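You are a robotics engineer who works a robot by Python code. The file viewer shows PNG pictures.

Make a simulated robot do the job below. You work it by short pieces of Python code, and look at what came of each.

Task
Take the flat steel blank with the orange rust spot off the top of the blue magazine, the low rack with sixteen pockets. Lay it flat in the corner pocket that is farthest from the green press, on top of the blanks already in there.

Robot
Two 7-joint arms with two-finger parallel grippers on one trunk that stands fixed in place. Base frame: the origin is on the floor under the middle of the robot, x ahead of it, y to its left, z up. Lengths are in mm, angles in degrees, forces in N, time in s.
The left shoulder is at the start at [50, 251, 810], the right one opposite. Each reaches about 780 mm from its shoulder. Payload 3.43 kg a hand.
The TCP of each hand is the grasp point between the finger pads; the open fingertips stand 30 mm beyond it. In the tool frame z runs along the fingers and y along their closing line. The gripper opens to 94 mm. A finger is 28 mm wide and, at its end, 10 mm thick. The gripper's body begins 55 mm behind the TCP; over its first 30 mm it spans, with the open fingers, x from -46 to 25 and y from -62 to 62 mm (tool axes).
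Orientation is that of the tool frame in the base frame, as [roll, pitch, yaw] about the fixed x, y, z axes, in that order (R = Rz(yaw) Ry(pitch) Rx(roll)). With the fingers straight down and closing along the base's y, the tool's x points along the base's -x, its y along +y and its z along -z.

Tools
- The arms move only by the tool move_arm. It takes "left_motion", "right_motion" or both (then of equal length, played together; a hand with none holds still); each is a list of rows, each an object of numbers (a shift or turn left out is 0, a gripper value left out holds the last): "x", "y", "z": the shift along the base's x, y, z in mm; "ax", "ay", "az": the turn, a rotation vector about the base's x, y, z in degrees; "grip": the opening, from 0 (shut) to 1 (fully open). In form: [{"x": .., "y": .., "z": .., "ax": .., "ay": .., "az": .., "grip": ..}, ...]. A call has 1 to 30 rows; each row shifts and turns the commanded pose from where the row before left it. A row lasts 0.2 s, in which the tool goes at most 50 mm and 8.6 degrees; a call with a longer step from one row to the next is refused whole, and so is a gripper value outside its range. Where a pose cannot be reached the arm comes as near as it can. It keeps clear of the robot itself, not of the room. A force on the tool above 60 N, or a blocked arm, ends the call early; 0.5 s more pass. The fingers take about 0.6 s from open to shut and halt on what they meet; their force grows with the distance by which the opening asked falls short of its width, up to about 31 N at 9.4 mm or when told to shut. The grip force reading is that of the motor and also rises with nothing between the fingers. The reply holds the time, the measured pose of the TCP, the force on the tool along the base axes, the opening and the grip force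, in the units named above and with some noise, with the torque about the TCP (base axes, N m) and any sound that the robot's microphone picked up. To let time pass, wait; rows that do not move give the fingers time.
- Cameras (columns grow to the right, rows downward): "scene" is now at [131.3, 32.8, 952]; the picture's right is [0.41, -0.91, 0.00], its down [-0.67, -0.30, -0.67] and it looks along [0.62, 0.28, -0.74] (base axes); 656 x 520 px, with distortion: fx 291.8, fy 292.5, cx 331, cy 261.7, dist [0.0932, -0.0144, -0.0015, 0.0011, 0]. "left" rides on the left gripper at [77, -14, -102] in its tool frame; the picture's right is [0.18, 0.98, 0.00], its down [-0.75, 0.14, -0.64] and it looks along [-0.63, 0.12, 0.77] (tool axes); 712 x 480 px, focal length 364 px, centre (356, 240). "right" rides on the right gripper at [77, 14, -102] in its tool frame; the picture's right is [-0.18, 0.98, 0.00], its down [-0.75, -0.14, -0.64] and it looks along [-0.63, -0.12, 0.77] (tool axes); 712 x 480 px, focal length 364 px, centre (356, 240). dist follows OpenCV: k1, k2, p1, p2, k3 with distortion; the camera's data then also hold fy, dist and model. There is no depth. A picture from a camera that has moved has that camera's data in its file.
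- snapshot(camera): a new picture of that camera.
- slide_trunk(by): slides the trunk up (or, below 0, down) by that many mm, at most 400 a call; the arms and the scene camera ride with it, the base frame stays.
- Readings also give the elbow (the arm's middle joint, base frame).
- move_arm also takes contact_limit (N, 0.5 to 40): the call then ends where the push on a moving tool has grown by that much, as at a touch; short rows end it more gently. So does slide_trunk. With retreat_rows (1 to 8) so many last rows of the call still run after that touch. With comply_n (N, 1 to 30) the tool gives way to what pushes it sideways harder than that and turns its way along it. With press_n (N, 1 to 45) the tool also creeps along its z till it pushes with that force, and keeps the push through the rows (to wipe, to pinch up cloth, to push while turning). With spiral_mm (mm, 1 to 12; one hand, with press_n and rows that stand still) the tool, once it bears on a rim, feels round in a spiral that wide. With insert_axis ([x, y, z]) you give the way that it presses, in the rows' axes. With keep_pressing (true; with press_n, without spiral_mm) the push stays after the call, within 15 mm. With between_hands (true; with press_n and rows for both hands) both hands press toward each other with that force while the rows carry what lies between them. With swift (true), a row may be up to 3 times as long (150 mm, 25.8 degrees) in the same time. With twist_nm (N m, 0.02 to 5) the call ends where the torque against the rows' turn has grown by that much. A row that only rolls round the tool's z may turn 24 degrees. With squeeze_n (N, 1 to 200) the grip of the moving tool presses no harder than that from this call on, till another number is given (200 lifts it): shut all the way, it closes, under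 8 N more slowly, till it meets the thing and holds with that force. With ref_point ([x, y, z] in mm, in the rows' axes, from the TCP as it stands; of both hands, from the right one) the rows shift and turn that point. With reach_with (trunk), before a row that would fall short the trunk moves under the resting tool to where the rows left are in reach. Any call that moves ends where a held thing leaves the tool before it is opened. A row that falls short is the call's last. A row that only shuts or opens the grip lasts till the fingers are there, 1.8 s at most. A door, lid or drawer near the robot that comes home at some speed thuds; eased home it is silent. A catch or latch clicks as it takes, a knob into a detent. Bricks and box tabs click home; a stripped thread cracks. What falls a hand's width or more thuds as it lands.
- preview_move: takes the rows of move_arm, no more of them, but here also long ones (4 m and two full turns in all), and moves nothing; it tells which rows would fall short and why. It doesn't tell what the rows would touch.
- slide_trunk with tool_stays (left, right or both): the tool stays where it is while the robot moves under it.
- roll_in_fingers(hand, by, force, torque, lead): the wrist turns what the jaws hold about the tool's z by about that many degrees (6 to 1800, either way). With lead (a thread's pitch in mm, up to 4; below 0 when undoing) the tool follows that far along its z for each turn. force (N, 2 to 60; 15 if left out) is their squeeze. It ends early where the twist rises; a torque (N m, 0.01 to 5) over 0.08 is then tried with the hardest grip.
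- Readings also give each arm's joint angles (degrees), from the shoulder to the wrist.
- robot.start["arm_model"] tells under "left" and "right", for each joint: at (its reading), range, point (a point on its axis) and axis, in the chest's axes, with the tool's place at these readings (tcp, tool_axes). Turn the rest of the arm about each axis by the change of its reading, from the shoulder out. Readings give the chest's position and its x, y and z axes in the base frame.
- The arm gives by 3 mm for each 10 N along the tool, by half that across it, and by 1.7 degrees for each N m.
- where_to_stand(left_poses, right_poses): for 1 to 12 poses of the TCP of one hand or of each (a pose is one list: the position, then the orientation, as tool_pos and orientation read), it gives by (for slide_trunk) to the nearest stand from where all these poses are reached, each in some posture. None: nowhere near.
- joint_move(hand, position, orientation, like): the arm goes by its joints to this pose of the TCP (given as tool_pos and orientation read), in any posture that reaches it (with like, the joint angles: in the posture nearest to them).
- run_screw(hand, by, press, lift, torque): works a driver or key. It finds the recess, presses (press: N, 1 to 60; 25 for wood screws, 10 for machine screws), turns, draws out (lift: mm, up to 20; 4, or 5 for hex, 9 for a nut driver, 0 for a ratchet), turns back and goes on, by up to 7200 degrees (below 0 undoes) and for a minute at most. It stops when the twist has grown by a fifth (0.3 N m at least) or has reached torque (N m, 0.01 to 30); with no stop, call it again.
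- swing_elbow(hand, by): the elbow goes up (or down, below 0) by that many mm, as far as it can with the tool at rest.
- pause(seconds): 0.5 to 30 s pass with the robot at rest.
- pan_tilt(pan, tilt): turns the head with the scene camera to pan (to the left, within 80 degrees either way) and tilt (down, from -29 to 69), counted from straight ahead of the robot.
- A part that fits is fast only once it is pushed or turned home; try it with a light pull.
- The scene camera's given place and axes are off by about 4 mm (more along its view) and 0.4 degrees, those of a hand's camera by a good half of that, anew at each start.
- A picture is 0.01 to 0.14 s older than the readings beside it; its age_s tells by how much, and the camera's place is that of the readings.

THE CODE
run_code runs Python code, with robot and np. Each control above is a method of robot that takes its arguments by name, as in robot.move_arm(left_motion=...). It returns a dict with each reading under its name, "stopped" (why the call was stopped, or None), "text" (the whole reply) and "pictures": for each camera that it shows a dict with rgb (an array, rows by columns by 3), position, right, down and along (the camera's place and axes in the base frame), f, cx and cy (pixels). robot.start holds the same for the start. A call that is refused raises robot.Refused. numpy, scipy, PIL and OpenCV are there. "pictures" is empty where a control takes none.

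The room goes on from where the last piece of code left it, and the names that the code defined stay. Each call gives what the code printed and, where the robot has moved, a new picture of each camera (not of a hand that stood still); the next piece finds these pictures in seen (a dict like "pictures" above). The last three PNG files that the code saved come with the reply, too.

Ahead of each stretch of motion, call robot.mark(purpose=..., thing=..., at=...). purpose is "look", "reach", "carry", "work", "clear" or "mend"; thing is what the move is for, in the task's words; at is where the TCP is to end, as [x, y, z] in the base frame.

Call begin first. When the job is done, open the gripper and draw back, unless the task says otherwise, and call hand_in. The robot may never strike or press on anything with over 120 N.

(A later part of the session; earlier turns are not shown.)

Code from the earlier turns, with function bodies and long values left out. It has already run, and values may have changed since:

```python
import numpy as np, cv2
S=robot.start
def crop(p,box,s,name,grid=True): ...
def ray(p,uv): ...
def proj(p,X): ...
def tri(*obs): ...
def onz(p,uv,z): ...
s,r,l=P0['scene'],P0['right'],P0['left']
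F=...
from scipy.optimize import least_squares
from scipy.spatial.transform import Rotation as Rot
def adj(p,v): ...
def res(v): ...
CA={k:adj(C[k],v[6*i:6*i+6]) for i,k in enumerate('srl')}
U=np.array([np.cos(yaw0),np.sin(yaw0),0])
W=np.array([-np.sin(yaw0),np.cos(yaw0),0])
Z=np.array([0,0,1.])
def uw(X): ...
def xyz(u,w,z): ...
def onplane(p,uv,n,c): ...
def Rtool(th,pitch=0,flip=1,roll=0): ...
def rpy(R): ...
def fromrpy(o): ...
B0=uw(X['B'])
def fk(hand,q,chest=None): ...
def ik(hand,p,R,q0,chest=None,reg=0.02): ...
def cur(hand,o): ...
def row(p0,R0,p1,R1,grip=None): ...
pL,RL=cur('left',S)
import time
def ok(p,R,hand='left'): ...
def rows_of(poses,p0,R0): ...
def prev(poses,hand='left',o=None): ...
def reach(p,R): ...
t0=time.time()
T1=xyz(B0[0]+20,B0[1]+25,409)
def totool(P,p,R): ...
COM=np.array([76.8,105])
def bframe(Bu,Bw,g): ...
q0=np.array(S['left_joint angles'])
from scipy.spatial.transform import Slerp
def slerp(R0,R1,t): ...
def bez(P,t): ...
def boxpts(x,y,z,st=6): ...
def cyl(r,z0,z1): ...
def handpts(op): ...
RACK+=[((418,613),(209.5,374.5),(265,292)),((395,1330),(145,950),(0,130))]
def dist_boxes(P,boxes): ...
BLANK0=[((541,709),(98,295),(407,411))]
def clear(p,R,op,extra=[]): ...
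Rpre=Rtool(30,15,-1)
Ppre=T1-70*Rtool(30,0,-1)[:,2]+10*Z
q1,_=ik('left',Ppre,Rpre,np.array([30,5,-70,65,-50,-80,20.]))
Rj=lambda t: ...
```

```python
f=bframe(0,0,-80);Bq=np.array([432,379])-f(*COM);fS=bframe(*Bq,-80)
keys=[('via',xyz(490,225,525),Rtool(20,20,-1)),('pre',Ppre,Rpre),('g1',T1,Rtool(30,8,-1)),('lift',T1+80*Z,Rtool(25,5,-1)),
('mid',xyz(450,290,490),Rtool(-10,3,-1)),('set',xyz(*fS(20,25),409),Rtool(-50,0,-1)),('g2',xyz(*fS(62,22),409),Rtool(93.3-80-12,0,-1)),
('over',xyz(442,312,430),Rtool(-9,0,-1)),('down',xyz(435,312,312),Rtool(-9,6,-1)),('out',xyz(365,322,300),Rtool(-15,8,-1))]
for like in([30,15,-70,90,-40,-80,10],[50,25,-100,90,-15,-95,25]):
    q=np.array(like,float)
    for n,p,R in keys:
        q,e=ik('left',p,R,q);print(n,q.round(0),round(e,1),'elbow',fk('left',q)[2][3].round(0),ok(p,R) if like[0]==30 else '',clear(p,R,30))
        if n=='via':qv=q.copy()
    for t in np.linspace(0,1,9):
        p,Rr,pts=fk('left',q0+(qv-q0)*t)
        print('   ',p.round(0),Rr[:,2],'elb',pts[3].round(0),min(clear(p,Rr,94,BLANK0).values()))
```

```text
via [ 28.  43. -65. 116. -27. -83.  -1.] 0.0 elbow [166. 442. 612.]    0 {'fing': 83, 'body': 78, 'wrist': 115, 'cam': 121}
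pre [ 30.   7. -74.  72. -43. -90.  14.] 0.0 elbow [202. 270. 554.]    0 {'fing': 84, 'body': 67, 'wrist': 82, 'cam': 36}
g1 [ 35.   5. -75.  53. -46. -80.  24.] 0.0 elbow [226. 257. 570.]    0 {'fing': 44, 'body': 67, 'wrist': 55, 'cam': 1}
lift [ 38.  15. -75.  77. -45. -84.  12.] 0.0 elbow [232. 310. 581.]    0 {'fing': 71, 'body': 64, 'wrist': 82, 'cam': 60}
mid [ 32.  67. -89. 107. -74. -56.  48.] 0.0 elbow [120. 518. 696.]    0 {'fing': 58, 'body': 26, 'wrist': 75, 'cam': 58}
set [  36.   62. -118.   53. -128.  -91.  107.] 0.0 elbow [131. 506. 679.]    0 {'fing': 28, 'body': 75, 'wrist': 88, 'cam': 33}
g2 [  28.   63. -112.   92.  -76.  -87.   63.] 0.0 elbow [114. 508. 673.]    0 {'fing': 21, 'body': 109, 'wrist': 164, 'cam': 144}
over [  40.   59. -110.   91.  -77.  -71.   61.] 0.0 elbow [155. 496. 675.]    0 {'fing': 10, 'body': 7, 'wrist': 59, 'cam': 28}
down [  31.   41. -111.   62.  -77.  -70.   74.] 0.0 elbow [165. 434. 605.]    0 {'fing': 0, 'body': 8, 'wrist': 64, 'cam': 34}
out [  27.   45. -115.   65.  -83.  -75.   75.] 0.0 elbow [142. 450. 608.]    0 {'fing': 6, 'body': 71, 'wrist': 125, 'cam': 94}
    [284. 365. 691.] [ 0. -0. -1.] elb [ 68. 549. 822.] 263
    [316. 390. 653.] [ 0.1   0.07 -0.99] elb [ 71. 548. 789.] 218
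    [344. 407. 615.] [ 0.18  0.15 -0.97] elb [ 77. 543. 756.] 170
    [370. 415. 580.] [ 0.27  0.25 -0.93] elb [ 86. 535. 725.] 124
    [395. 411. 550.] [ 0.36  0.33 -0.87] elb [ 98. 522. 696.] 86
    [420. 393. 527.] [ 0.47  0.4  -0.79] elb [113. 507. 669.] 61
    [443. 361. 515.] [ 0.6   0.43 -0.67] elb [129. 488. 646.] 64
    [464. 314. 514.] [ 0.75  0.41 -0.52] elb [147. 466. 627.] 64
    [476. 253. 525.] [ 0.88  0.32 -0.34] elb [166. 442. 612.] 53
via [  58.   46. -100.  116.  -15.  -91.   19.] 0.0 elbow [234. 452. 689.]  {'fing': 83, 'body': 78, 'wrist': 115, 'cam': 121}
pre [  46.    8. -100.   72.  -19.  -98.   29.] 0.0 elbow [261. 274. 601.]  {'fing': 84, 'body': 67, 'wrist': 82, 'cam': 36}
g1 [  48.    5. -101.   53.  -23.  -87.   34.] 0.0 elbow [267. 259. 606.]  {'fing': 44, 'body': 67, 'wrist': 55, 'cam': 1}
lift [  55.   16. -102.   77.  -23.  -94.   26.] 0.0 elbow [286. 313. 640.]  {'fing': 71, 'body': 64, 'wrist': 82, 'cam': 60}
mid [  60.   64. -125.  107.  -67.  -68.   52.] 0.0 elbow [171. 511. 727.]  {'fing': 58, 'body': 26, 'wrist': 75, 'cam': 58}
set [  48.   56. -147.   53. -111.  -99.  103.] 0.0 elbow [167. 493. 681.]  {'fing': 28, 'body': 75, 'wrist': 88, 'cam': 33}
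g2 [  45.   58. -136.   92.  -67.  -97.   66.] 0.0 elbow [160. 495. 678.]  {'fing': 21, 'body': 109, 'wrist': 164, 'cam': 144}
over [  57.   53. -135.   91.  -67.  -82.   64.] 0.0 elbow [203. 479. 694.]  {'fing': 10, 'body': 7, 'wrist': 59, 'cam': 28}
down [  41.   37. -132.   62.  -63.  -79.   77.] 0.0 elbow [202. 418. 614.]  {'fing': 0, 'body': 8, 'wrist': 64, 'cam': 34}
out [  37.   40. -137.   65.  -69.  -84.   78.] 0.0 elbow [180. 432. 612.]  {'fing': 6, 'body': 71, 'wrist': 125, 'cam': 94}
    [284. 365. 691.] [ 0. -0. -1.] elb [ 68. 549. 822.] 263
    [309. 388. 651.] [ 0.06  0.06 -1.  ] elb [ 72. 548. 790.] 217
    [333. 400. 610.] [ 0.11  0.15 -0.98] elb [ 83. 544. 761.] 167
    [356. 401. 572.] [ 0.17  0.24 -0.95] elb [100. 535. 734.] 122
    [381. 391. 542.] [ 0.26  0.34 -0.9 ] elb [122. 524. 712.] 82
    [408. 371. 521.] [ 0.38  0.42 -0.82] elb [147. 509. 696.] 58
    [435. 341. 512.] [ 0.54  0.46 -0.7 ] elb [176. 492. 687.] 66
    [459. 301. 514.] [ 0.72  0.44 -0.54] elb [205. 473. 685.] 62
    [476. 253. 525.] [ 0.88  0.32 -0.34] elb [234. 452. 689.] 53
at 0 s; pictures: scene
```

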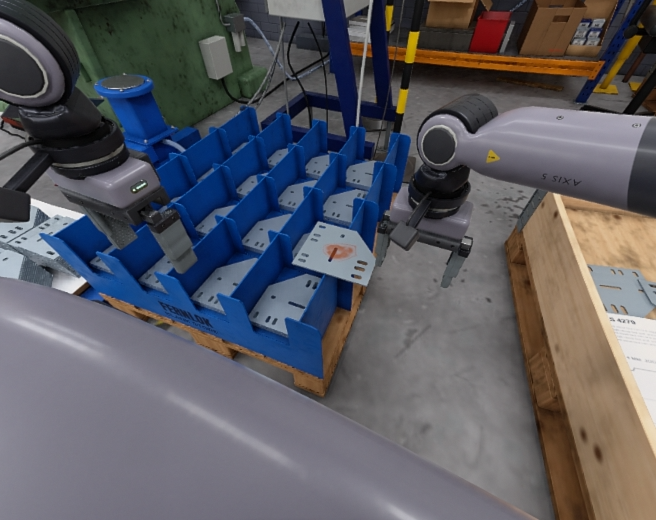

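```python
pR,RR=cur('right',S)
for back in(10,20,30):
    n=r['along'];c=n@r['position']-back
    Q=np.array([onplane(CA['s'],uv,n,c) for uv in[(389,235.5),(401.5,220),(417.5,230),(406.5,247)]])
    print(back,totool(Q,pR,RR).round(0).tolist(),'centre in cam axes',(Q.mean(0)-r['position'])@np.stack([r['right'],r['down']],1))
for uv in[(431,191),(430,201),(407,223),(415,227)]:
    print('bracket',[totool(onplane(CA['s'],uv,RR[:,0],RR[:,0]@pR+x),pR,RR).round(0).tolist() for x in(45,60,75)])
for th in(30,35,38,41):
  for ph in(8,12,15):
    T=xyz(B0[0]+22,B0[1]+22,409);R=Rtool(th,ph,-1);d=Rtool(th,0,-1)[:,2]
    print(th,ph,ok(T,R),ok(T-68*d+8*Z,R),[clear(T-k*d,R,36)['cam'] for k in(0,15,30,45)],clear(T,R,36))
```

```text
10 [[87.0, 30.0, -104.0], [72.0, 22.0, -117.0], [79.0, 2.0, -115.0], [95.0, 8.0, -101.0]] centre in cam axes [0.18 0.55]
20 [[95.0, 29.0, -111.0], [80.0, 21.0, -124.0], [87.0, 2.0, -122.0], [102.0, 7.0, -108.0]] centre in cam axes [-2.07 -0.78]
30 [[102.0, 27.0, -118.0], [88.0, 20.0, -130.0], [95.0, 1.0, -128.0], [109.0, 6.0, -115.0]] centre in cam axes [-4.33 -2.12]
bracket [[45.0, 2.0, -143.0], [60.0, 2.0, -153.0], [75.0, 1.0, -162.0]]
bracket [[45.0, 0.0, -131.0], [60.0, -0.0, -141.0], [75.0, -1.0, -151.0]]
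bracket [[45.0, 18.0, -93.0], [60.0, 17.0, -105.0], [75.0, 15.0, -117.0]]
bracket [[45.0, 8.0, -90.0], [60.0, 7.0, -102.0], [75.0, 6.0, -115.0]]
30 8    0    0 [5, 5, 5, 10] {'fing': 44, 'body': 71, 'wrist': 58, 'cam': 5}
30 12    0    0 [5, 5, 5, 10] {'fing': 42, 'body': 71, 'wrist': 60, 'cam': 5}
30 15    0    0 [5, 5, 5, 11] {'fing': 41, 'body': 71, 'wrist': 62, 'cam': 5}
35 8    0    0 [15, 15, 16, 24] {'fing': 44, 'body': 81, 'wrist': 68, 'cam': 15}
35 12    0    0 [15, 15, 16, 24] {'fing': 42, 'body': 81, 'wrist': 70, 'cam': 15}
35 15    0    0 [15, 15, 17, 25] {'fing': 41, 'body': 81, 'wrist': 71, 'cam': 15}
38 8    .    0 [21, 21, 24, 32] {'fing': 43, 'body': 87, 'wrist': 74, 'cam': 21}
38 12    0    0 [21, 21, 24, 33] {'fing': 42, 'body': 87, 'wrist': 75, 'cam': 21}
38 15    0    0 [21, 21, 25, 34] {'fing': 41, 'body': 87, 'wrist': 77, 'cam': 21}
41 8    .    0 [26, 26, 31, 41] {'fing': 43, 'body': 91, 'wrist': 80, 'cam': 26}
41 12    .    0 [26, 26, 32, 41] {'fing': 41, 'body': 91, 'wrist': 81, 'cam': 26}
41 15    0    0 [26, 27, 33, 42] {'fing': 40, 'body': 91, 'wrist': 82, 'cam': 26}
at 0 s; pictures: scene
```

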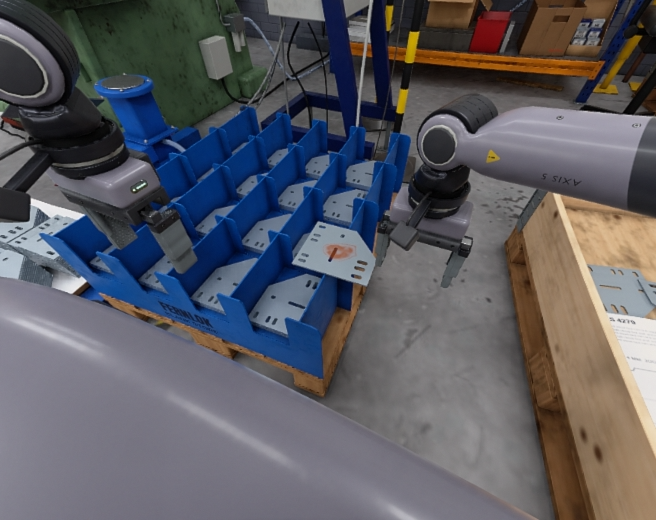

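```python
T1=xyz(B0[0]+22,B0[1]+22,409)
Pv,Rv=xyz(490,215,532),Rtool(24,20,-1)
qv,e=ik('left',Pv,Rv,np.array([42,43,-82,114,-21,-87,9.]));print(qv,e)
print([min(clear(*fk('left',q0+(qv-q0)*t)[:2],94,BLANK0).values()) for t in np.linspace(0,1,11)])
robot.mark(purpose='reach',thing='flat steel blank with the orange rust spot',at=[float(a) for a in T1])
o=robot.joint_move(hand='left',position=[float(a) for a in Pv],orientation=[float(a) for a in rpy(Rv)],like=[float(a) for a in qv])
print(o['text'])
```

```text
[ 42.86  42.13 -80.28 114.84 -20.17 -93.42   7.82] 0.0008915654596028692
[263, 228, 188, 150, 114, 83, 61, 56, 73, 61, 60]
t: 3.4
left_tool_pos: [476.2, 242.2, 532.3]
left_orientation: [109.9, 0.0, 113.9]
left_contact_force: [-0.5, 0.1, 0.0]
left_moment: [-0.02, 0.03, 0.0]
left_opening: 94.1
left_grip_force: 0.1
left_joint angles: [40.4, 41.8, -77.5, 114.9, -21.5, -92.8, 6.1]
left_elbow: [205.0, 434.7, 634.8]
right_tool_pos: [462.8, 43.7, 620.2]
right_orientation: [-180.0, 0.0, -179.9]
right_contact_force: [-0.4, -0.2, 0.2]
right_moment: [-0.01, 0.0, 0.0]
right_opening: 93.9
right_grip_force: 0.1
right_joint angles: [97.2, -2.7, -100.7, 68.1, -79.1, 82.6, -110.6]
right_elbow: [343.3, -218.8, 843.9]
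trunk travel left (down, up): [-25.0, 407.0]
chest position: [-0.3, 0.3, 809.8]
chest axes: [[1.0, 0.0, 0.0], [0.0, 1.0, 0.0], [0.0, 0.0, 1.0]]
head pan, tilt: [24.2, 47.6]
at 3 s; pictures: scene, left
```

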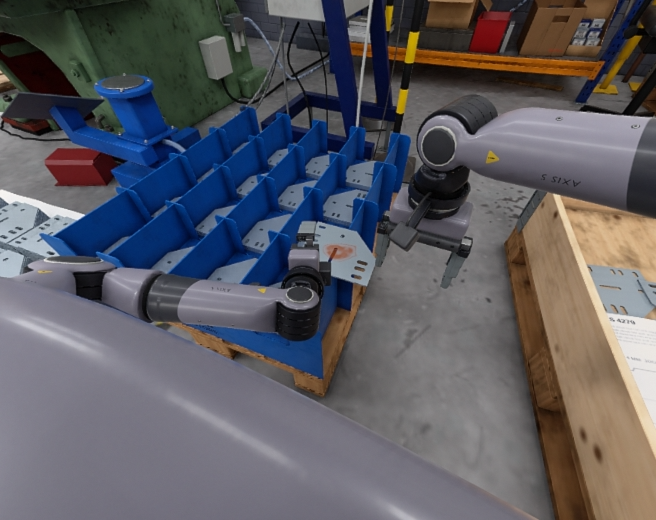

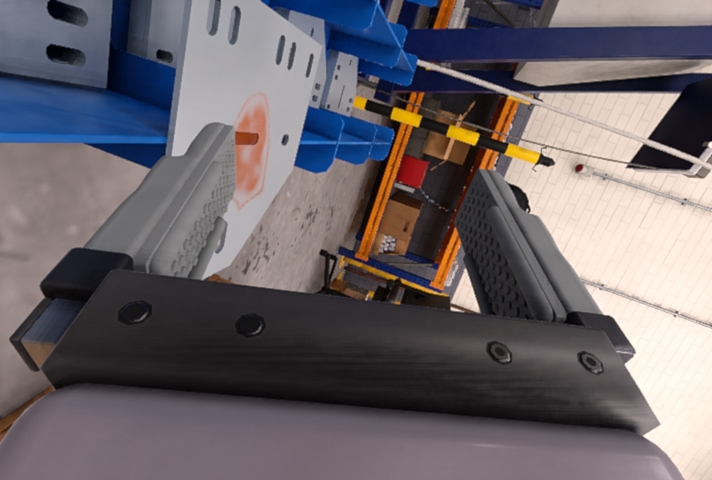

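```python
l2=seen['left'];s2=seen['scene'];o2=o
crop(l2,(150,0,350,290),4,'a.png')
Rg=Rtool(35,8,-1);d1=Rtool(35,0,-1)[:,2]
Ppre=T1-70*d1+9*Z;Rpre=Rtool(35,14,-1)
p0,R0=cur('left',o)
ctrl=[p0,xyz(495,110,530),xyz(495,75,480),Ppre]
app=[(bez(ctrl,t),slerp(R0,Rpre,t)) for t in np.linspace(0,1,8)[1:]]
for p,R in app:print(uw(p),clear(p,R,60,BLANK0))
rest=[(T1,Rg),(T1+85*Z,Rtool(30,8,-1)),(xyz(450,290,495),Rtool(-10,3,-1)),(xyz(*fS(22,22),450),Rtool(-45,0,-1)),(xyz(*fS(22,22),409),Rtool(-45,0,-1)),
(xyz(*fS(62,22),409),Rtool(1,0,-1)),(xyz(*fS(62,22),430),Rtool(1,0,-1)),(xyz(442,312,430),Rtool(-9,0,-1)),(xyz(435,312,312),Rtool(-9,6,-1)),(xyz(365,322,300),Rtool(-15,8,-1)),(xyz(350,340,450),Rtool(-15,8,-1))]
print(prev(app+rest,o=o))
```

```text
[491.47 173.82 528.5 ] {'fing': 73, 'body': 81, 'wrist': 118, 'cam': 121}
[493.15 141.3  519.48] {'fing': 65, 'body': 72, 'wrist': 119, 'cam': 111}
[494.65 116.38 505.87] {'fing': 52, 'body': 70, 'wrist': 119, 'cam': 98}
[496.22  98.6  488.29] {'fing': 35, 'body': 73, 'wrist': 117, 'cam': 84}
[498.12  87.51 467.37] {'fing': 23, 'body': 77, 'wrist': 113, 'cam': 69}
[500.61  82.67 443.73] {'fing': 18, 'body': 82, 'wrist': 106, 'cam': 56}
[503.93  83.62 418.  ] {'fing': 28, 'body': 82, 'wrist': 97, 'cam': 48}
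every row is in reach
at 3 s; pictures: scene, a.png
```

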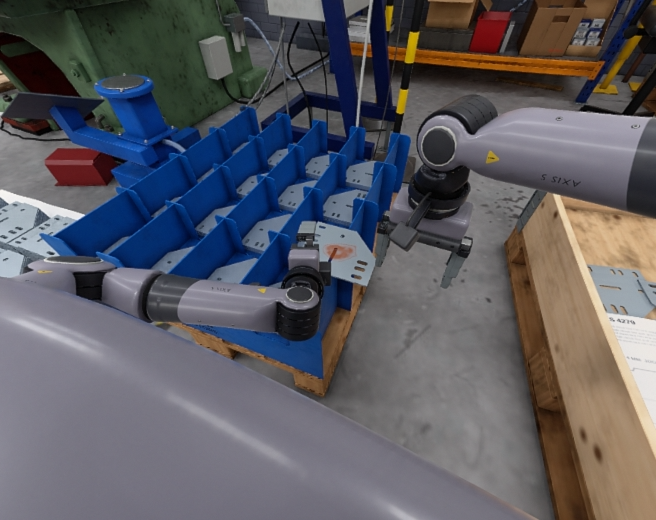

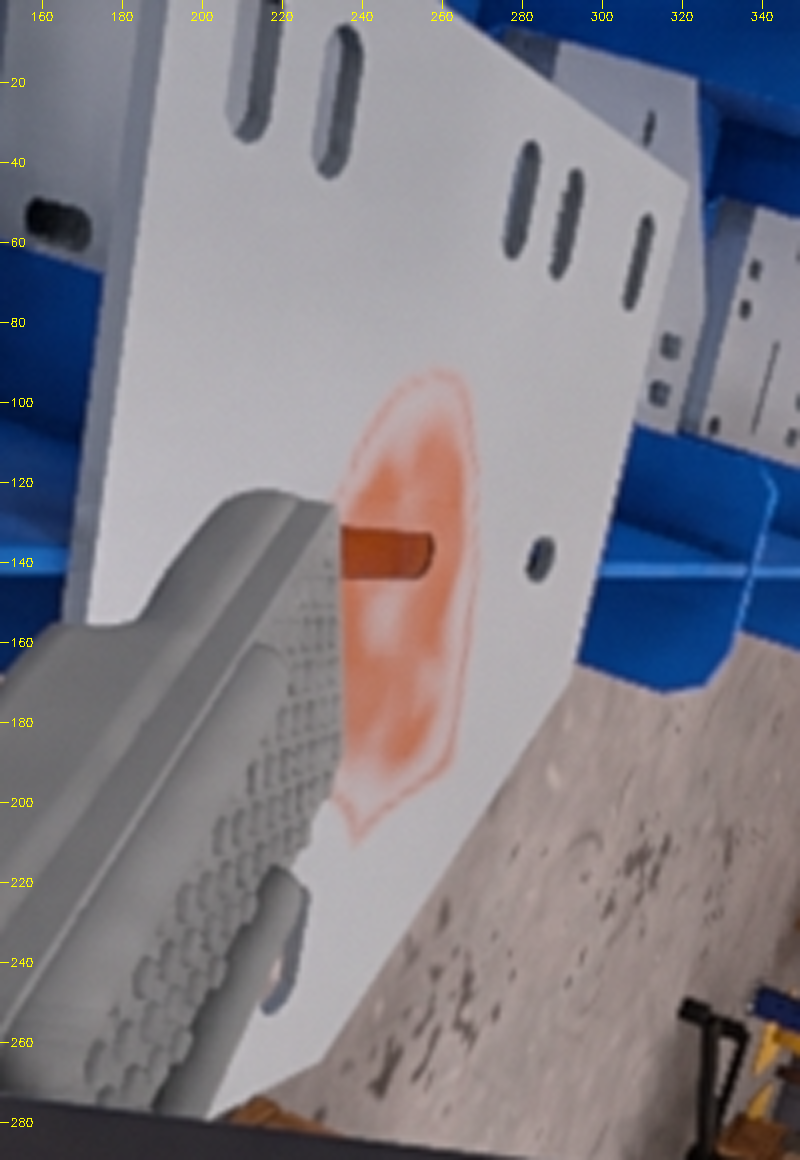

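```python
def adjc(p,v):
    # v: mount error in the camera's own axes (mm, deg)
    M=np.stack([p['right'],p['down'],p['along']],1);q=dict(p)
    q['position']=p['position']+M@v[:3];M2=M@Rot.from_rotvec(np.radians(v[3:6])).as_matrix()
    q['right'],q['down'],q['along']=M2.T
    return q
PIC={'s':(s,'s'),'r':(r,'r'),'l':(l,'l'),'l2':(l2,'l')}
for n,uv in dict(E=(321.3,45),s2=(233.8,25),s3=(280,49.5),s4=(291.3,55.5),s5=(309,65),lf=(258,138),C=(230,264.5)).items():F[n]['l2']=uv
F['D']=dict(s=(356.5,230.7),l2=(293,170));F['hole']=dict(s=(342,235.5),l2=(284.7,139.3))
F['p_t3']['l2']=(164,55.5)
F['x2']=dict(s=(363,200.3),l2=(337,142))
top=['A','s1','s2','s3','ln','lf','E','B','C','s4','s5','D','hole']
def bundle():
    names=list(F);pk=list(PIC)
    X0=np.array([tri(*[(PIC[k][0],v) for k,v in F[n].items()])[0] for n in names])
    n0=20+6*len(pk)
    def cams(v): return {k:adjc(PIC[k][0],v[6*'srl'.index(PIC[k][1]):][:6]+v[20+6*i:26+6*i]) for i,k in enumerate(pk)}
    def res(v):
        cm=cams(v);X=v[n0:].reshape(-1,3);out=[]
        for n,x in zip(names,X):
            for k,uv in F[n].items(): out+=list((proj(cm[k],x)[0]-uv)/0.5)
            if n in top: out.append((x[2]-v[18])/0.4)
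            if n.startswith('p_'): out.append((x[2]-v[19])/0.4)
        for i,sg in enumerate([1,0.55,0.55]): out+=list(v[6*i:6*i+3]/(np.array([2.5,2.5,4])*sg))+list(v[6*i+3:6*i+6]/(0.35*sg))
        for i in range(len(pk)): out+=list(v[20+6*i:23+6*i]/0.5)+list(v[23+6*i:26+6*i]/0.08)
        return np.array(out)
    so=least_squares(res,np.r_[np.zeros(18),411,292,np.zeros(6*len(pk)),X0.ravel()],loss='soft_l1',f_scale=2)
    v=so.x;print(v[:18].reshape(3,6),v[18:20],so.cost,len(so.fun)-len(v))
    return dict(zip(names,v[n0:].reshape(-1,3))),cams(v),dict(zip('srl',v[:18].reshape(3,6)))
X,CA,MNT=bundle()
for n in X:print(n,uw(X[n]))
for uv in[(191,0),(171.3,154.5)]:
    Pt=onz(CA['l2'],uv,X['B'][2]);print('AB top',uw(Pt))
for uv in[(183.5,10),(165,154)]:
    print('AB bottom',uw(onplane(CA['l2'],uv,U,uw(Pt)[0])))
```

```text
[[-0.63  2.53 -5.   -0.39 -0.19  0.13]
 [ 0.65  2.58 -0.4  -0.17 -0.1   0.14]
 [ 0.97  2.35  3.34  0.24 -0.27  0.08]] [410.8  295.54] 373.5161238497712 70
A [546.5  292.02 410.56]
s1 [563.44 271.89 410.74]
s2 [582.51 272.61 410.45]
s3 [641.23 272.68 410.93]
ln [583.68 206.85 410.95]
lf [635.42 207.09 410.84]
E [715.16 293.43 410.87]
B [544.39  97.3  410.8 ]
C [631.61  97.66 410.81]
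s4 [660.97 272.83 410.79]
s5 [697.32 272.9  410.98]
p_hole [504.59 342.36 295.52]
p_s4 [439.64 321.33 295.51]
p_s3 [439.46 302.6  295.5 ]
p_t3 [660.55 244.31 295.67]
p_C [613.16 292.22 295.5 ]
p_D [534.35 373.26 295.53]
p_lend [504.22 296.38 295.53]
x_cross [636.03 377.43 405.29]
f_T1 [407.74 379.11 404.68]
q_hole [507.06 515.83 294.3 ]
D [717.38 175.97 410.91]
hole [683.22 206.86 410.79]
x2 [864.8  202.42 403.2 ]
AB top [544.87 273.62 410.8 ]
AB top [545.  197.1 410.8]
AB bottom [545.   268.47 407.25]
AB bottom [545.   196.11 406.81]
at 3 s; pictures: none, as the robot has not moved
```

```python
del F['p_t3']['l2']
X,CA,MNT=bundle()
for n in X:print(n,uw(X[n]))
Pt=onz(CA['l2'],(171.3,154.5),X['B'][2]);print('AB top',uw(Pt),[uw(onplane(CA['l2'],uv,U,uw(Pt)[0])) for uv in[(183.5,10),(165,154)]])
B0=uw(X['B']);zb=B0[2]-1.8
BLANK0=[((B0[0],B0[0]+169),(B0[1],B0[1]+196),(B0[2]-4,B0[2]))]
T1=xyz(B0[0]+22,B0[1]+22,zb);Ppre=T1-66*d1+9*Z
ctrl=[p0,xyz(495,110,530),xyz(495,70,480),Ppre]
N=7
app=[(bez(ctrl,t),slerp(R0,Rpre,t),max(0.40,1-1.1*t)) for t in np.linspace(0,1,N+1)[1:]]
for p,R,g in app:print(uw(p),g,clear(p,R,94*min(1,g+0.3),BLANK0))
print(prev(app+[(T1,Rg)],o=o))
CMD={}
def go(poses,**kw):
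    global o
    p0,R0=CMD.get('pose') or cur('left',o)
    o=robot.move_arm(left_motion=rows_of(poses,p0,R0),**kw)
    p,R=cur('left',o)
    CMD['pose']=None if o['stopped'] else (np.array(poses[-1][0],float),poses[-1][1])
    print('stopped',o['stopped'],'t',o['t'],'uw',uw(p),'err',p-poses[-1][0],np.degrees(Rot.from_matrix(R@poses[-1][1].T).as_rotvec()))
    print({k:o[k] for k in('left_contact_force','left_moment','left_opening','left_grip_force','left_joint angles','chest position')})
    ex=[t for t in o['text'].split('\n') if not t.startswith(('left_','right_','chest','head','trunk','t:'))]
    if ex:print(ex)
    return o
```

```text
[[-0.85  2.06 -4.11 -0.47 -0.28 -0.06]
 [ 1.49  1.96 -1.08 -0.12 -0.05  0.08]
 [-0.28  1.44  2.62  0.22 -0.01  0.09]] [411.79 291.97] 29.4103352687713 68
A [544.61 292.71 411.45]
s1 [561.47 272.67 411.61]
s2 [580.36 273.15 411.43]
s3 [638.83 273.27 411.95]
ln [581.81 207.91 411.81]
lf [633.25 208.12 411.8 ]
E [712.42 293.92 411.95]
B [542.78  98.47 411.8 ]
C [629.99  99.23 411.75]
s4 [658.5  273.4  411.86]
s5 [694.72 273.52 412.06]
p_hole [504.94 343.78 291.97]
p_s4 [439.64 322.43 291.97]
p_s3 [439.5  303.59 291.96]
p_t3 [581.63 272.84 291.95]
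p_C [614.11 293.68 291.96]
p_D [534.83 374.97 291.98]
p_lend [504.61 297.52 291.98]
x_cross [634.64 378.56 404.94]
f_T1 [406.74 379.76 403.62]
q_hole [507.29 518.55 290.65]
D [715.46 177.17 411.94]
hole [681.15 207.89 411.81]
x2 [859.4  203.79 405.83]
AB top [543.22 198.27 411.8 ] [array([543.22, 268.87, 408.12]), array([543.22, 197.28, 407.87])]
[491.48 173.57 528.5 ] 0.8428571428571429 {'fing': 58, 'body': 81, 'wrist': 118, 'cam': 121}
[493.26 140.48 519.5 ] 0.6857142857142857 {'fing': 53, 'body': 73, 'wrist': 119, 'cam': 111}
[495.02 114.98 505.95] 0.5285714285714286 {'fing': 46, 'body': 71, 'wrist': 120, 'cam': 99}
[497.1   96.91 488.48] 0.4 {'fing': 34, 'body': 74, 'wrist': 118, 'cam': 84}
[499.83  86.12 467.73] 0.4 {'fing': 24, 'body': 79, 'wrist': 114, 'cam': 69}
[503.56  82.46 444.36] 0.4 {'fing': 19, 'body': 83, 'wrist': 106, 'cam': 55}
[508.63  85.78 419.  ] 0.4 {'fing': 31, 'body': 82, 'wrist': 95, 'cam': 43}
every row is in reach
at 3 s; pictures: scene
```

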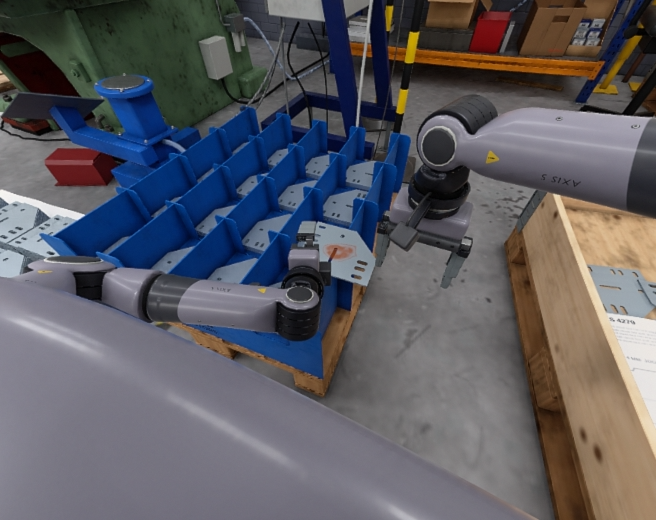

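```python
zb=B0[2]-2
T1=xyz(B0[0]+22,B0[1]+22,zb);Ppre=T1-70*d1+12*Z
ctrl=[p0,xyz(493,105,532),xyz(482,62,475),Ppre]
app=[(bez(ctrl,t),slerp(R0,Rpre,t),max(0.40,1-1.1*t)) for t in np.linspace(0,1,N+1)[1:]]
ins=[(T1-48*d1+6*Z,Rtool(35,12,-1)),(T1-22*d1+3*Z,Rtool(35,10,-1)),(T1-6*d1+1*Z,Rtool(35,8.5,-1)),(T1,Rg)]
allp=[(p0,R0,1)]+app+[a+(0.4,) for a in ins]
print([min(min(clear(a[0]*(1-t)+b[0]*t,slerp(a[1],b[1],t),94*a[2],BLANK0).values()) for t in(0.25,0.5,0.75,1)) for a,b in zip(allp[:-1],allp[1:])])
t=prev(app+ins,o=o);print(t)
if t.startswith('every'):
    go(app+ins)
```

```text
[58, 59, 52, 43, 33, 23, 16, 14, 12, 12, 12]
every row is in reach
stopped None t 6.1 uw [566.98 118.86 410.  ] err [ 2.29 -1.48  0.2 ] [-0.   0.   0.1]
{'left_contact_force': [-0.4, -0.5, 0.1], 'left_moment': [0.01, 0.0, -0.01], 'left_opening': 37.9, 'left_grip_force': 0.2, 'left_joint angles': [40.4, 0.2, -82.2, 45.6, -36.9, -84.7, 27.8], 'chest position': [-0.3, 0.3, 809.3]}
["left joints allow a turn about the tool's z of: [220.0, -130.0]"]
at 6 s; pictures: scene, left
```

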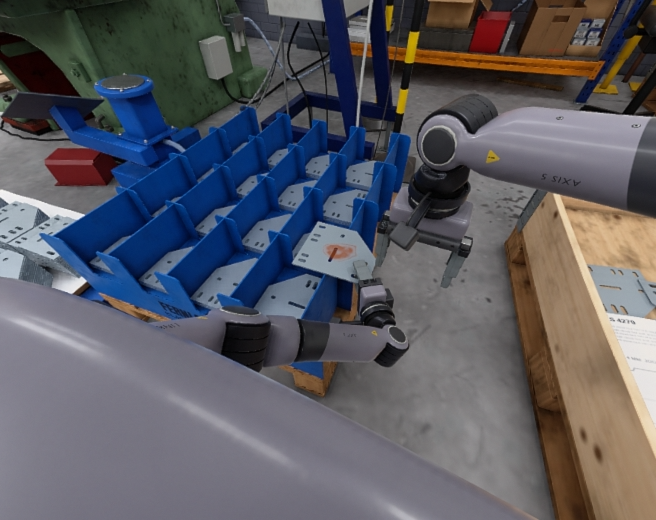

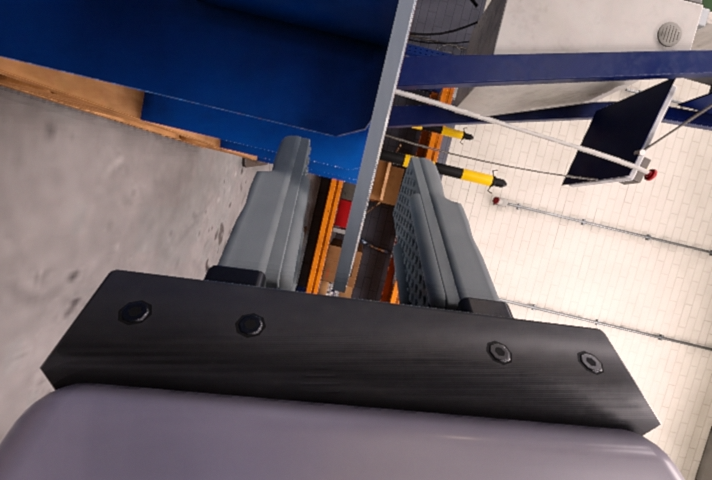

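```python
l3=seen['left'];l3c=adjc(l3,MNT['l'])
crop(l3,(270,0,480,310),4,'a.png')
g=l3['rgb'].astype(int)
for vv in(20,150,200,280):
    print(vv,[(uu,g[vv,uu].tolist()) for uu in range(int(398-0.232*vv)-4,int(398-0.232*vv)+24,2)])
p1,R1=cur('left',o)
for ph in(0,2,4,6):
    print(ph,prev([(p1,Rtool(35,ph,-1)),(p1+30*Z,Rtool(35,ph,-1)),(p1+80*Z,Rtool(33,ph,-1))],o=o))
```

```text
20 [(389, [11, 18, 42]), (391, [10, 17, 41]), (393, [30, 35, 52]), (395, [123, 125, 135]), (397, [120, 122, 134]), (399, [122, 124, 135]), (401, [121, 124, 134]), (403, [122, 124, 134]), (405, [123, 125, 135]), (407, [120, 121, 131]), (409, [159, 157, 163]), (411, [208, 199, 202]), (413, [71, 62, 68]), (415, [77, 73, 81])]
150 [(359, [13, 71, 145]), (361, [14, 70, 145]), (363, [51, 83, 140]), (365, [115, 120, 140]), (367, [116, 118, 128]), (369, [119, 120, 129]), (371, [118, 119, 129]), (373, [117, 119, 130]), (375, [116, 119, 129]), (377, [120, 118, 124]), (379, [219, 206, 201]), (381, [117, 106, 100]), (383, [20, 14, 14]), (385, [27, 23, 24])]
200 [(347, [84, 25, 22]), (349, [72, 31, 28]), (351, [77, 56, 56]), (353, [107, 106, 112]), (355, [104, 107, 116]), (357, [104, 107, 115]), (359, [104, 107, 116]), (361, [106, 108, 117]), (363, [109, 111, 120]), (365, [109, 109, 118]), (367, [135, 129, 133]), (369, [93, 76, 72]), (371, [83, 48, 33]), (373, [89, 50, 30])]
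280 [(329, [126, 83, 54]), (331, [124, 82, 55]), (333, [115, 82, 65]), (335, [60, 55, 55]), (337, [57, 60, 64]), (339, [61, 63, 68]), (341, [61, 63, 69]), (343, [60, 62, 68]), (345, [58, 59, 65]), (347, [87, 75, 72]), (349, [125, 87, 63]), (351, [134, 86, 56]), (353, [135, 89, 59]), (355, [100, 67, 48])]
0 every row is in reach
2 every row is in reach
4 every row is in reach
6 every row is in reach
at 6 s; pictures: scene, a.png
```

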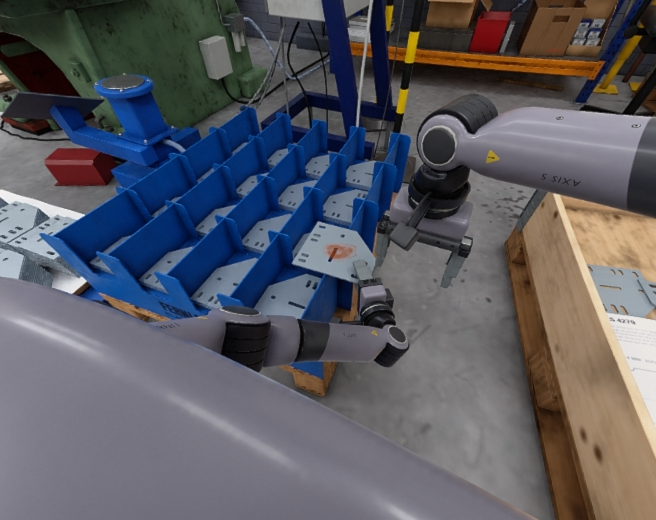

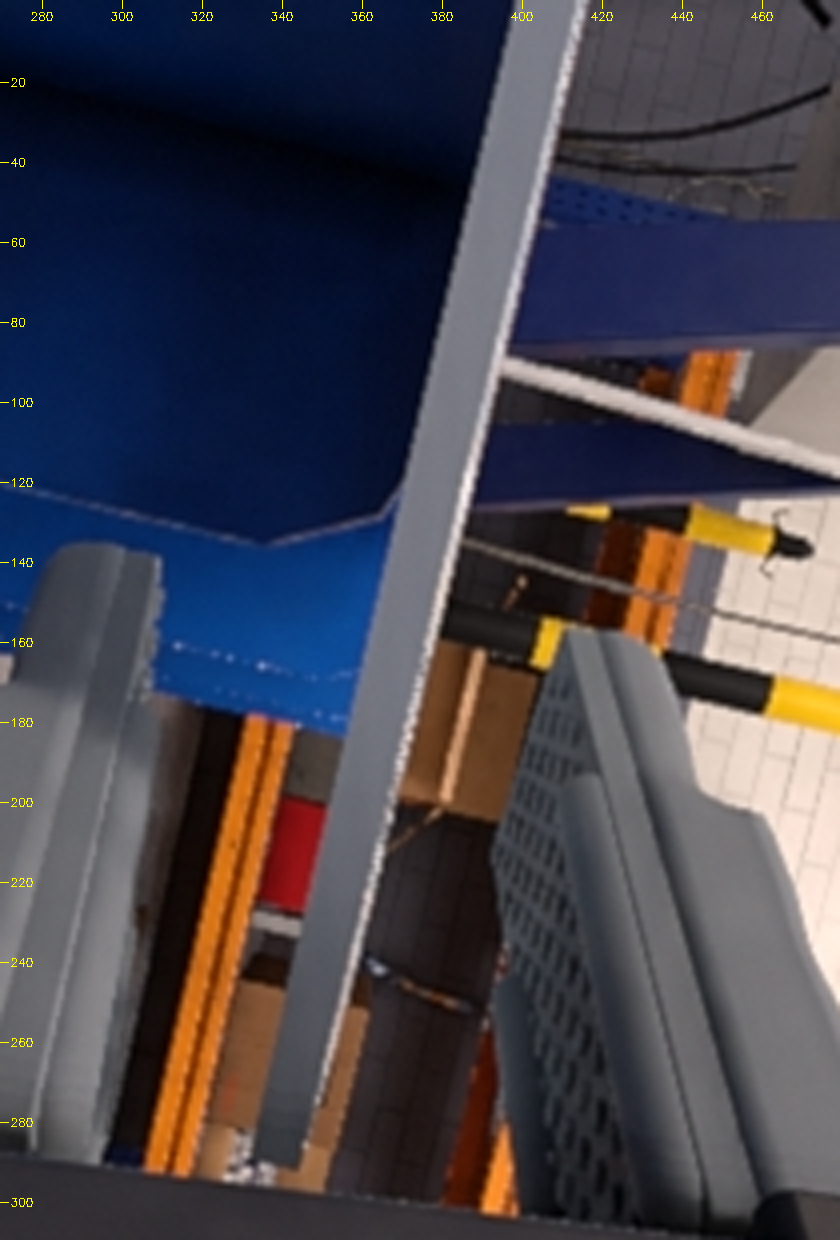

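```python
for uv in[(393.8,20),(408.7,20),(363,150),(378,150),(334.3,280),(346.5,280),(339,290.5)]:
    print(uv,uw(onplane(l3c,uv,U,B0[0])),uw(onplane(l3,uv,U,B0[0])))
zm=np.mean([onplane(l3c,uv,U,B0[0])[2] for uv in[(363,150),(378,150),(334.3,280),(346.5,280)]]);print(zm)
assert abs(zm-410)<3.5
CMD['pose']=None
Pg=p1.copy();Pg[2]=zm+0.5
go([((p1+Pg)/2,Rtool(35,4,-1),0.3),(Pg,Rtool(35,0.5,-1),0.2),(Pg,Rtool(35,0.5,-1),0.0),(Pg,Rtool(35,0.5,-1)),(Pg,Rtool(35,0.5,-1))]);
```

```text
(393.8, 20) [542.78 173.66 406.19] [542.78 176.06 406.05]
(408.7, 20) [542.78 174.53 410.03] [542.78 176.95 409.97]
(363, 150) [542.78 139.06 406.04] [542.78 140.72 405.96]
(378, 150) [542.78 140.   410.07] [542.78 141.69 410.08]
(334.3, 280) [542.78 101.43 406.47] [542.78 102.18 406.45]
(346.5, 280) [542.78 102.25 409.9 ] [542.78 103.04 409.97]
(339, 290.5) [542.78  98.71 408.49] [542.78  99.4  408.53]
408.120595945845
stopped None t 7.7 uw [565.66 120.24 410.2 ] err [-1.4   1.3   1.58] [ 0.17 -1.11  0.2 ]
{'left_contact_force': [-1.8, -0.2, 4.2], 'left_moment': [0.12, -0.35, 0.04], 'left_opening': 8.3, 'left_grip_force': 31.2, 'left_joint angles': [40.0, -5.4, -85.5, 32.5, -42.9, -85.2, 35.9], 'chest position': [-0.5, 0.2, 809.4]}
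["left joints allow a turn about the tool's z of: [220.0, -140.0]"]
at 8 s; pictures: scene, left
```

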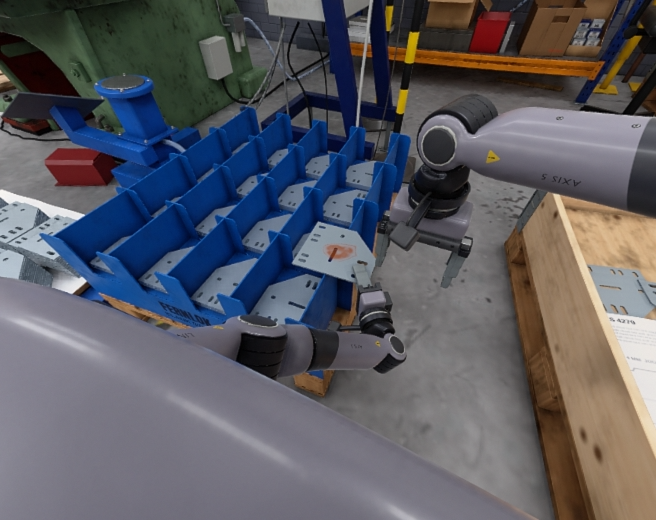

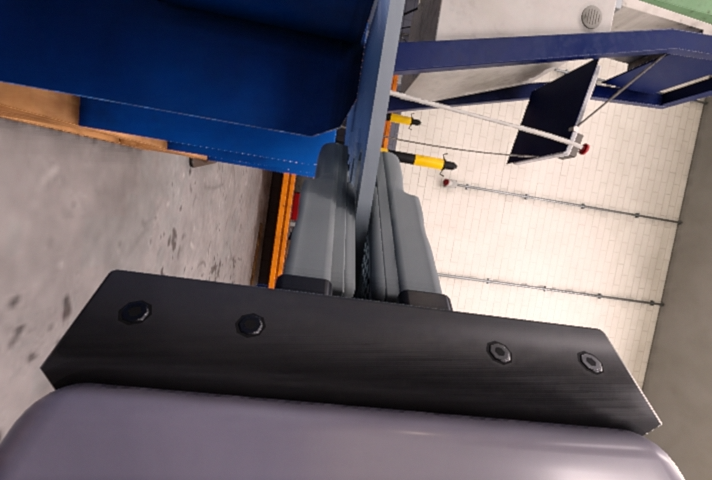

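```python
sn=robot.snapshot(camera='left');print(sn['text'])
crop(sn['pictures']['left'],(270,100,470,320),5,'a.png')
sr=robot.snapshot(camera='right');crop(sr['pictures']['right'],(312,0,712,300),3,'b.png')
```

```text
taken
at 8 s; pictures: a.png, b.png
```

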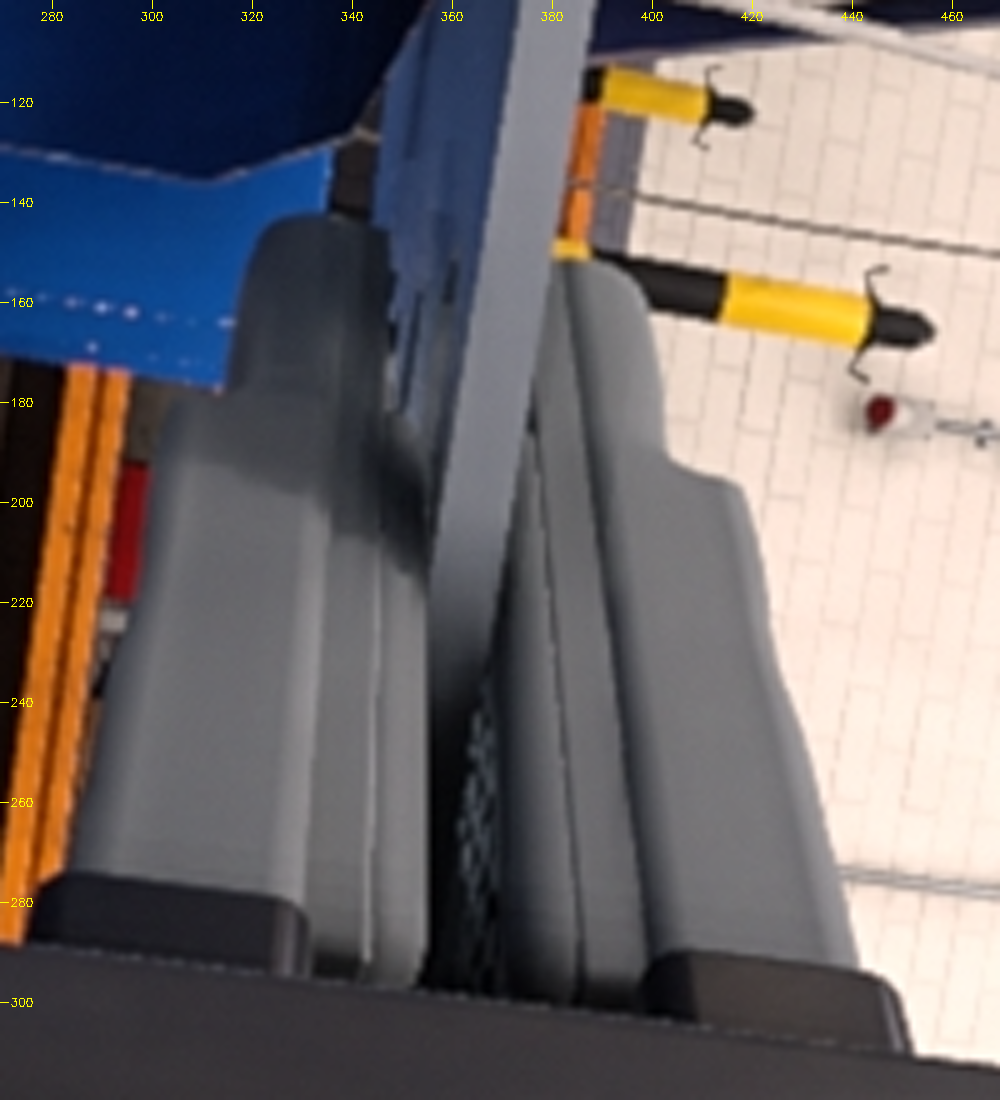

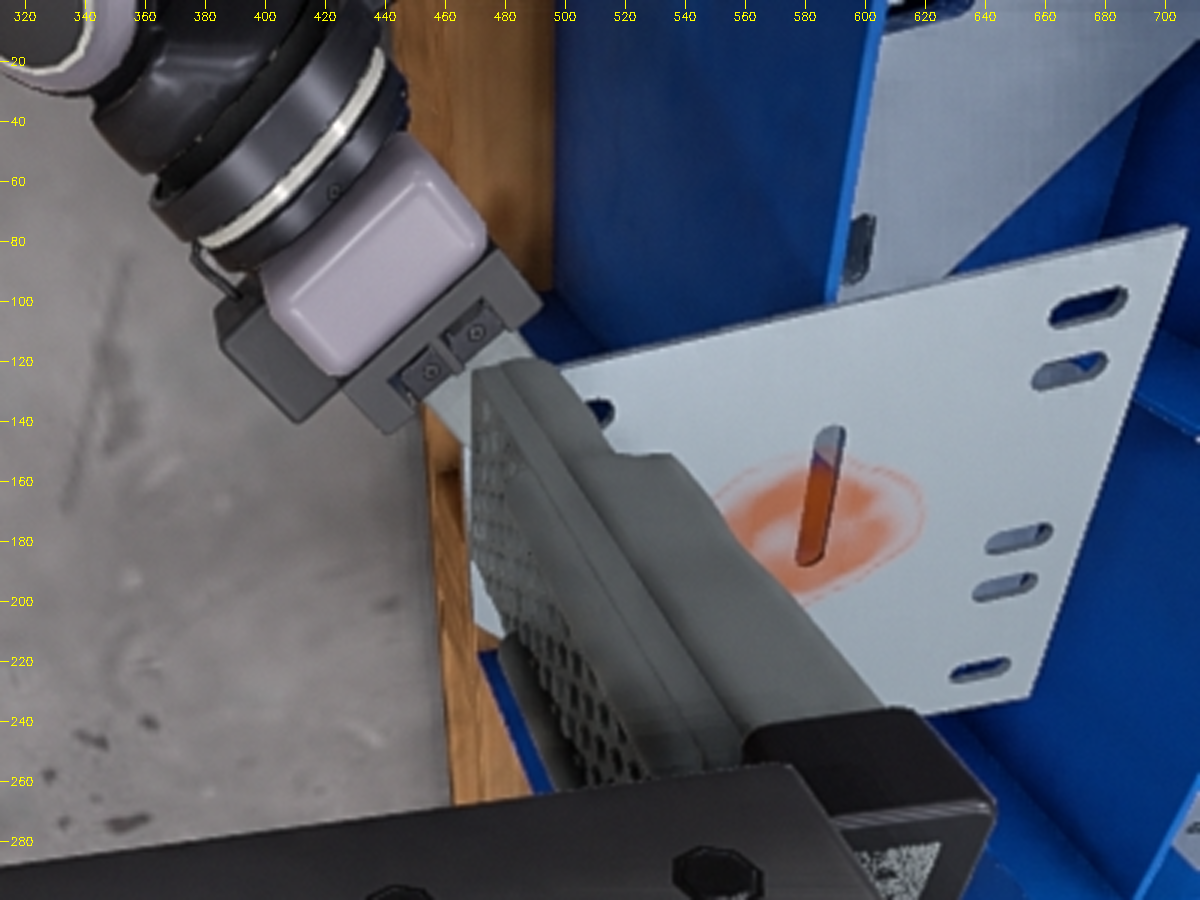

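```python
robot.mark(purpose='carry',thing='flat steel blank with the orange rust spot',at=[float(a) for a in xyz(*fS(22,22),409)])
Rc=Rtool(35,0.5,-1)
go([(Pg+dz*Z,Rc) for dz in(5,13,25,40,52,58)]+[(Pg+58*Z,Rc)]*2);
```

```text
stopped None t 9.8 uw [565.73 121.54 464.5 ] err [-1.4   2.6  -2.12] [-0.53  0.24  0.1 ]
{'left_contact_force': [-0.5, 0.2, -9.3], 'left_moment': [-0.77, 0.46, 0.0], 'left_opening': 10.0, 'left_grip_force': 31.3, 'left_joint angles': [43.3, 5.5, -84.7, 57.8, -39.1, -93.3, 23.4], 'chest position': [-0.4, -0.0, 808.5]}
["left joints allow a turn about the tool's z of: [220.0, -150.0]"]
at 10 s; pictures: scene, left
```

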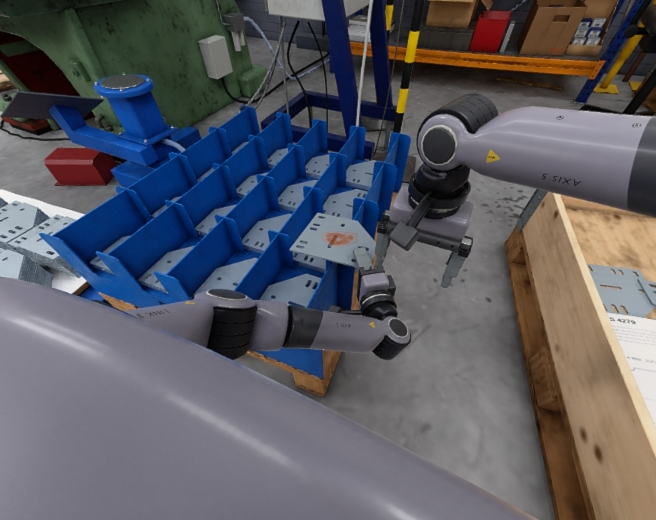

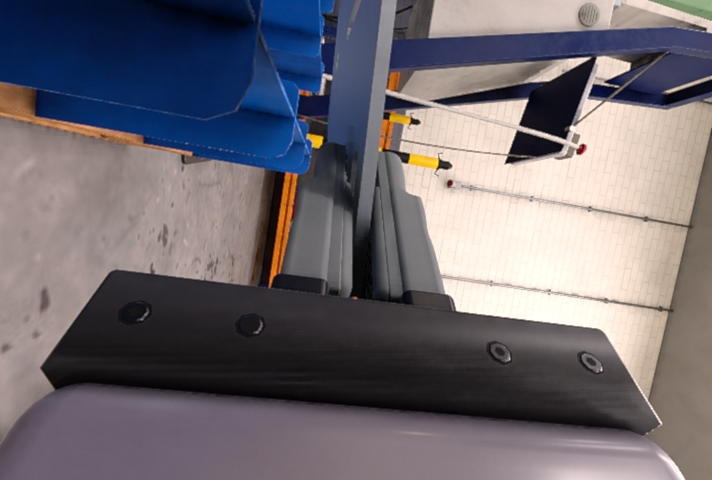

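```python
o4=o;s4=seen['scene'];l4=seen['left'];r4=robot.snapshot(camera='right')['pictures']['right']
crop(s4,(280,200,400,290),9,'a.png');crop(r4,(412,0,712,300),4,'b.png');crop(l4,(280,0,460,310),4,'c.png')
```

```text
at 10 s; pictures: a.png, b.png, c.png
```

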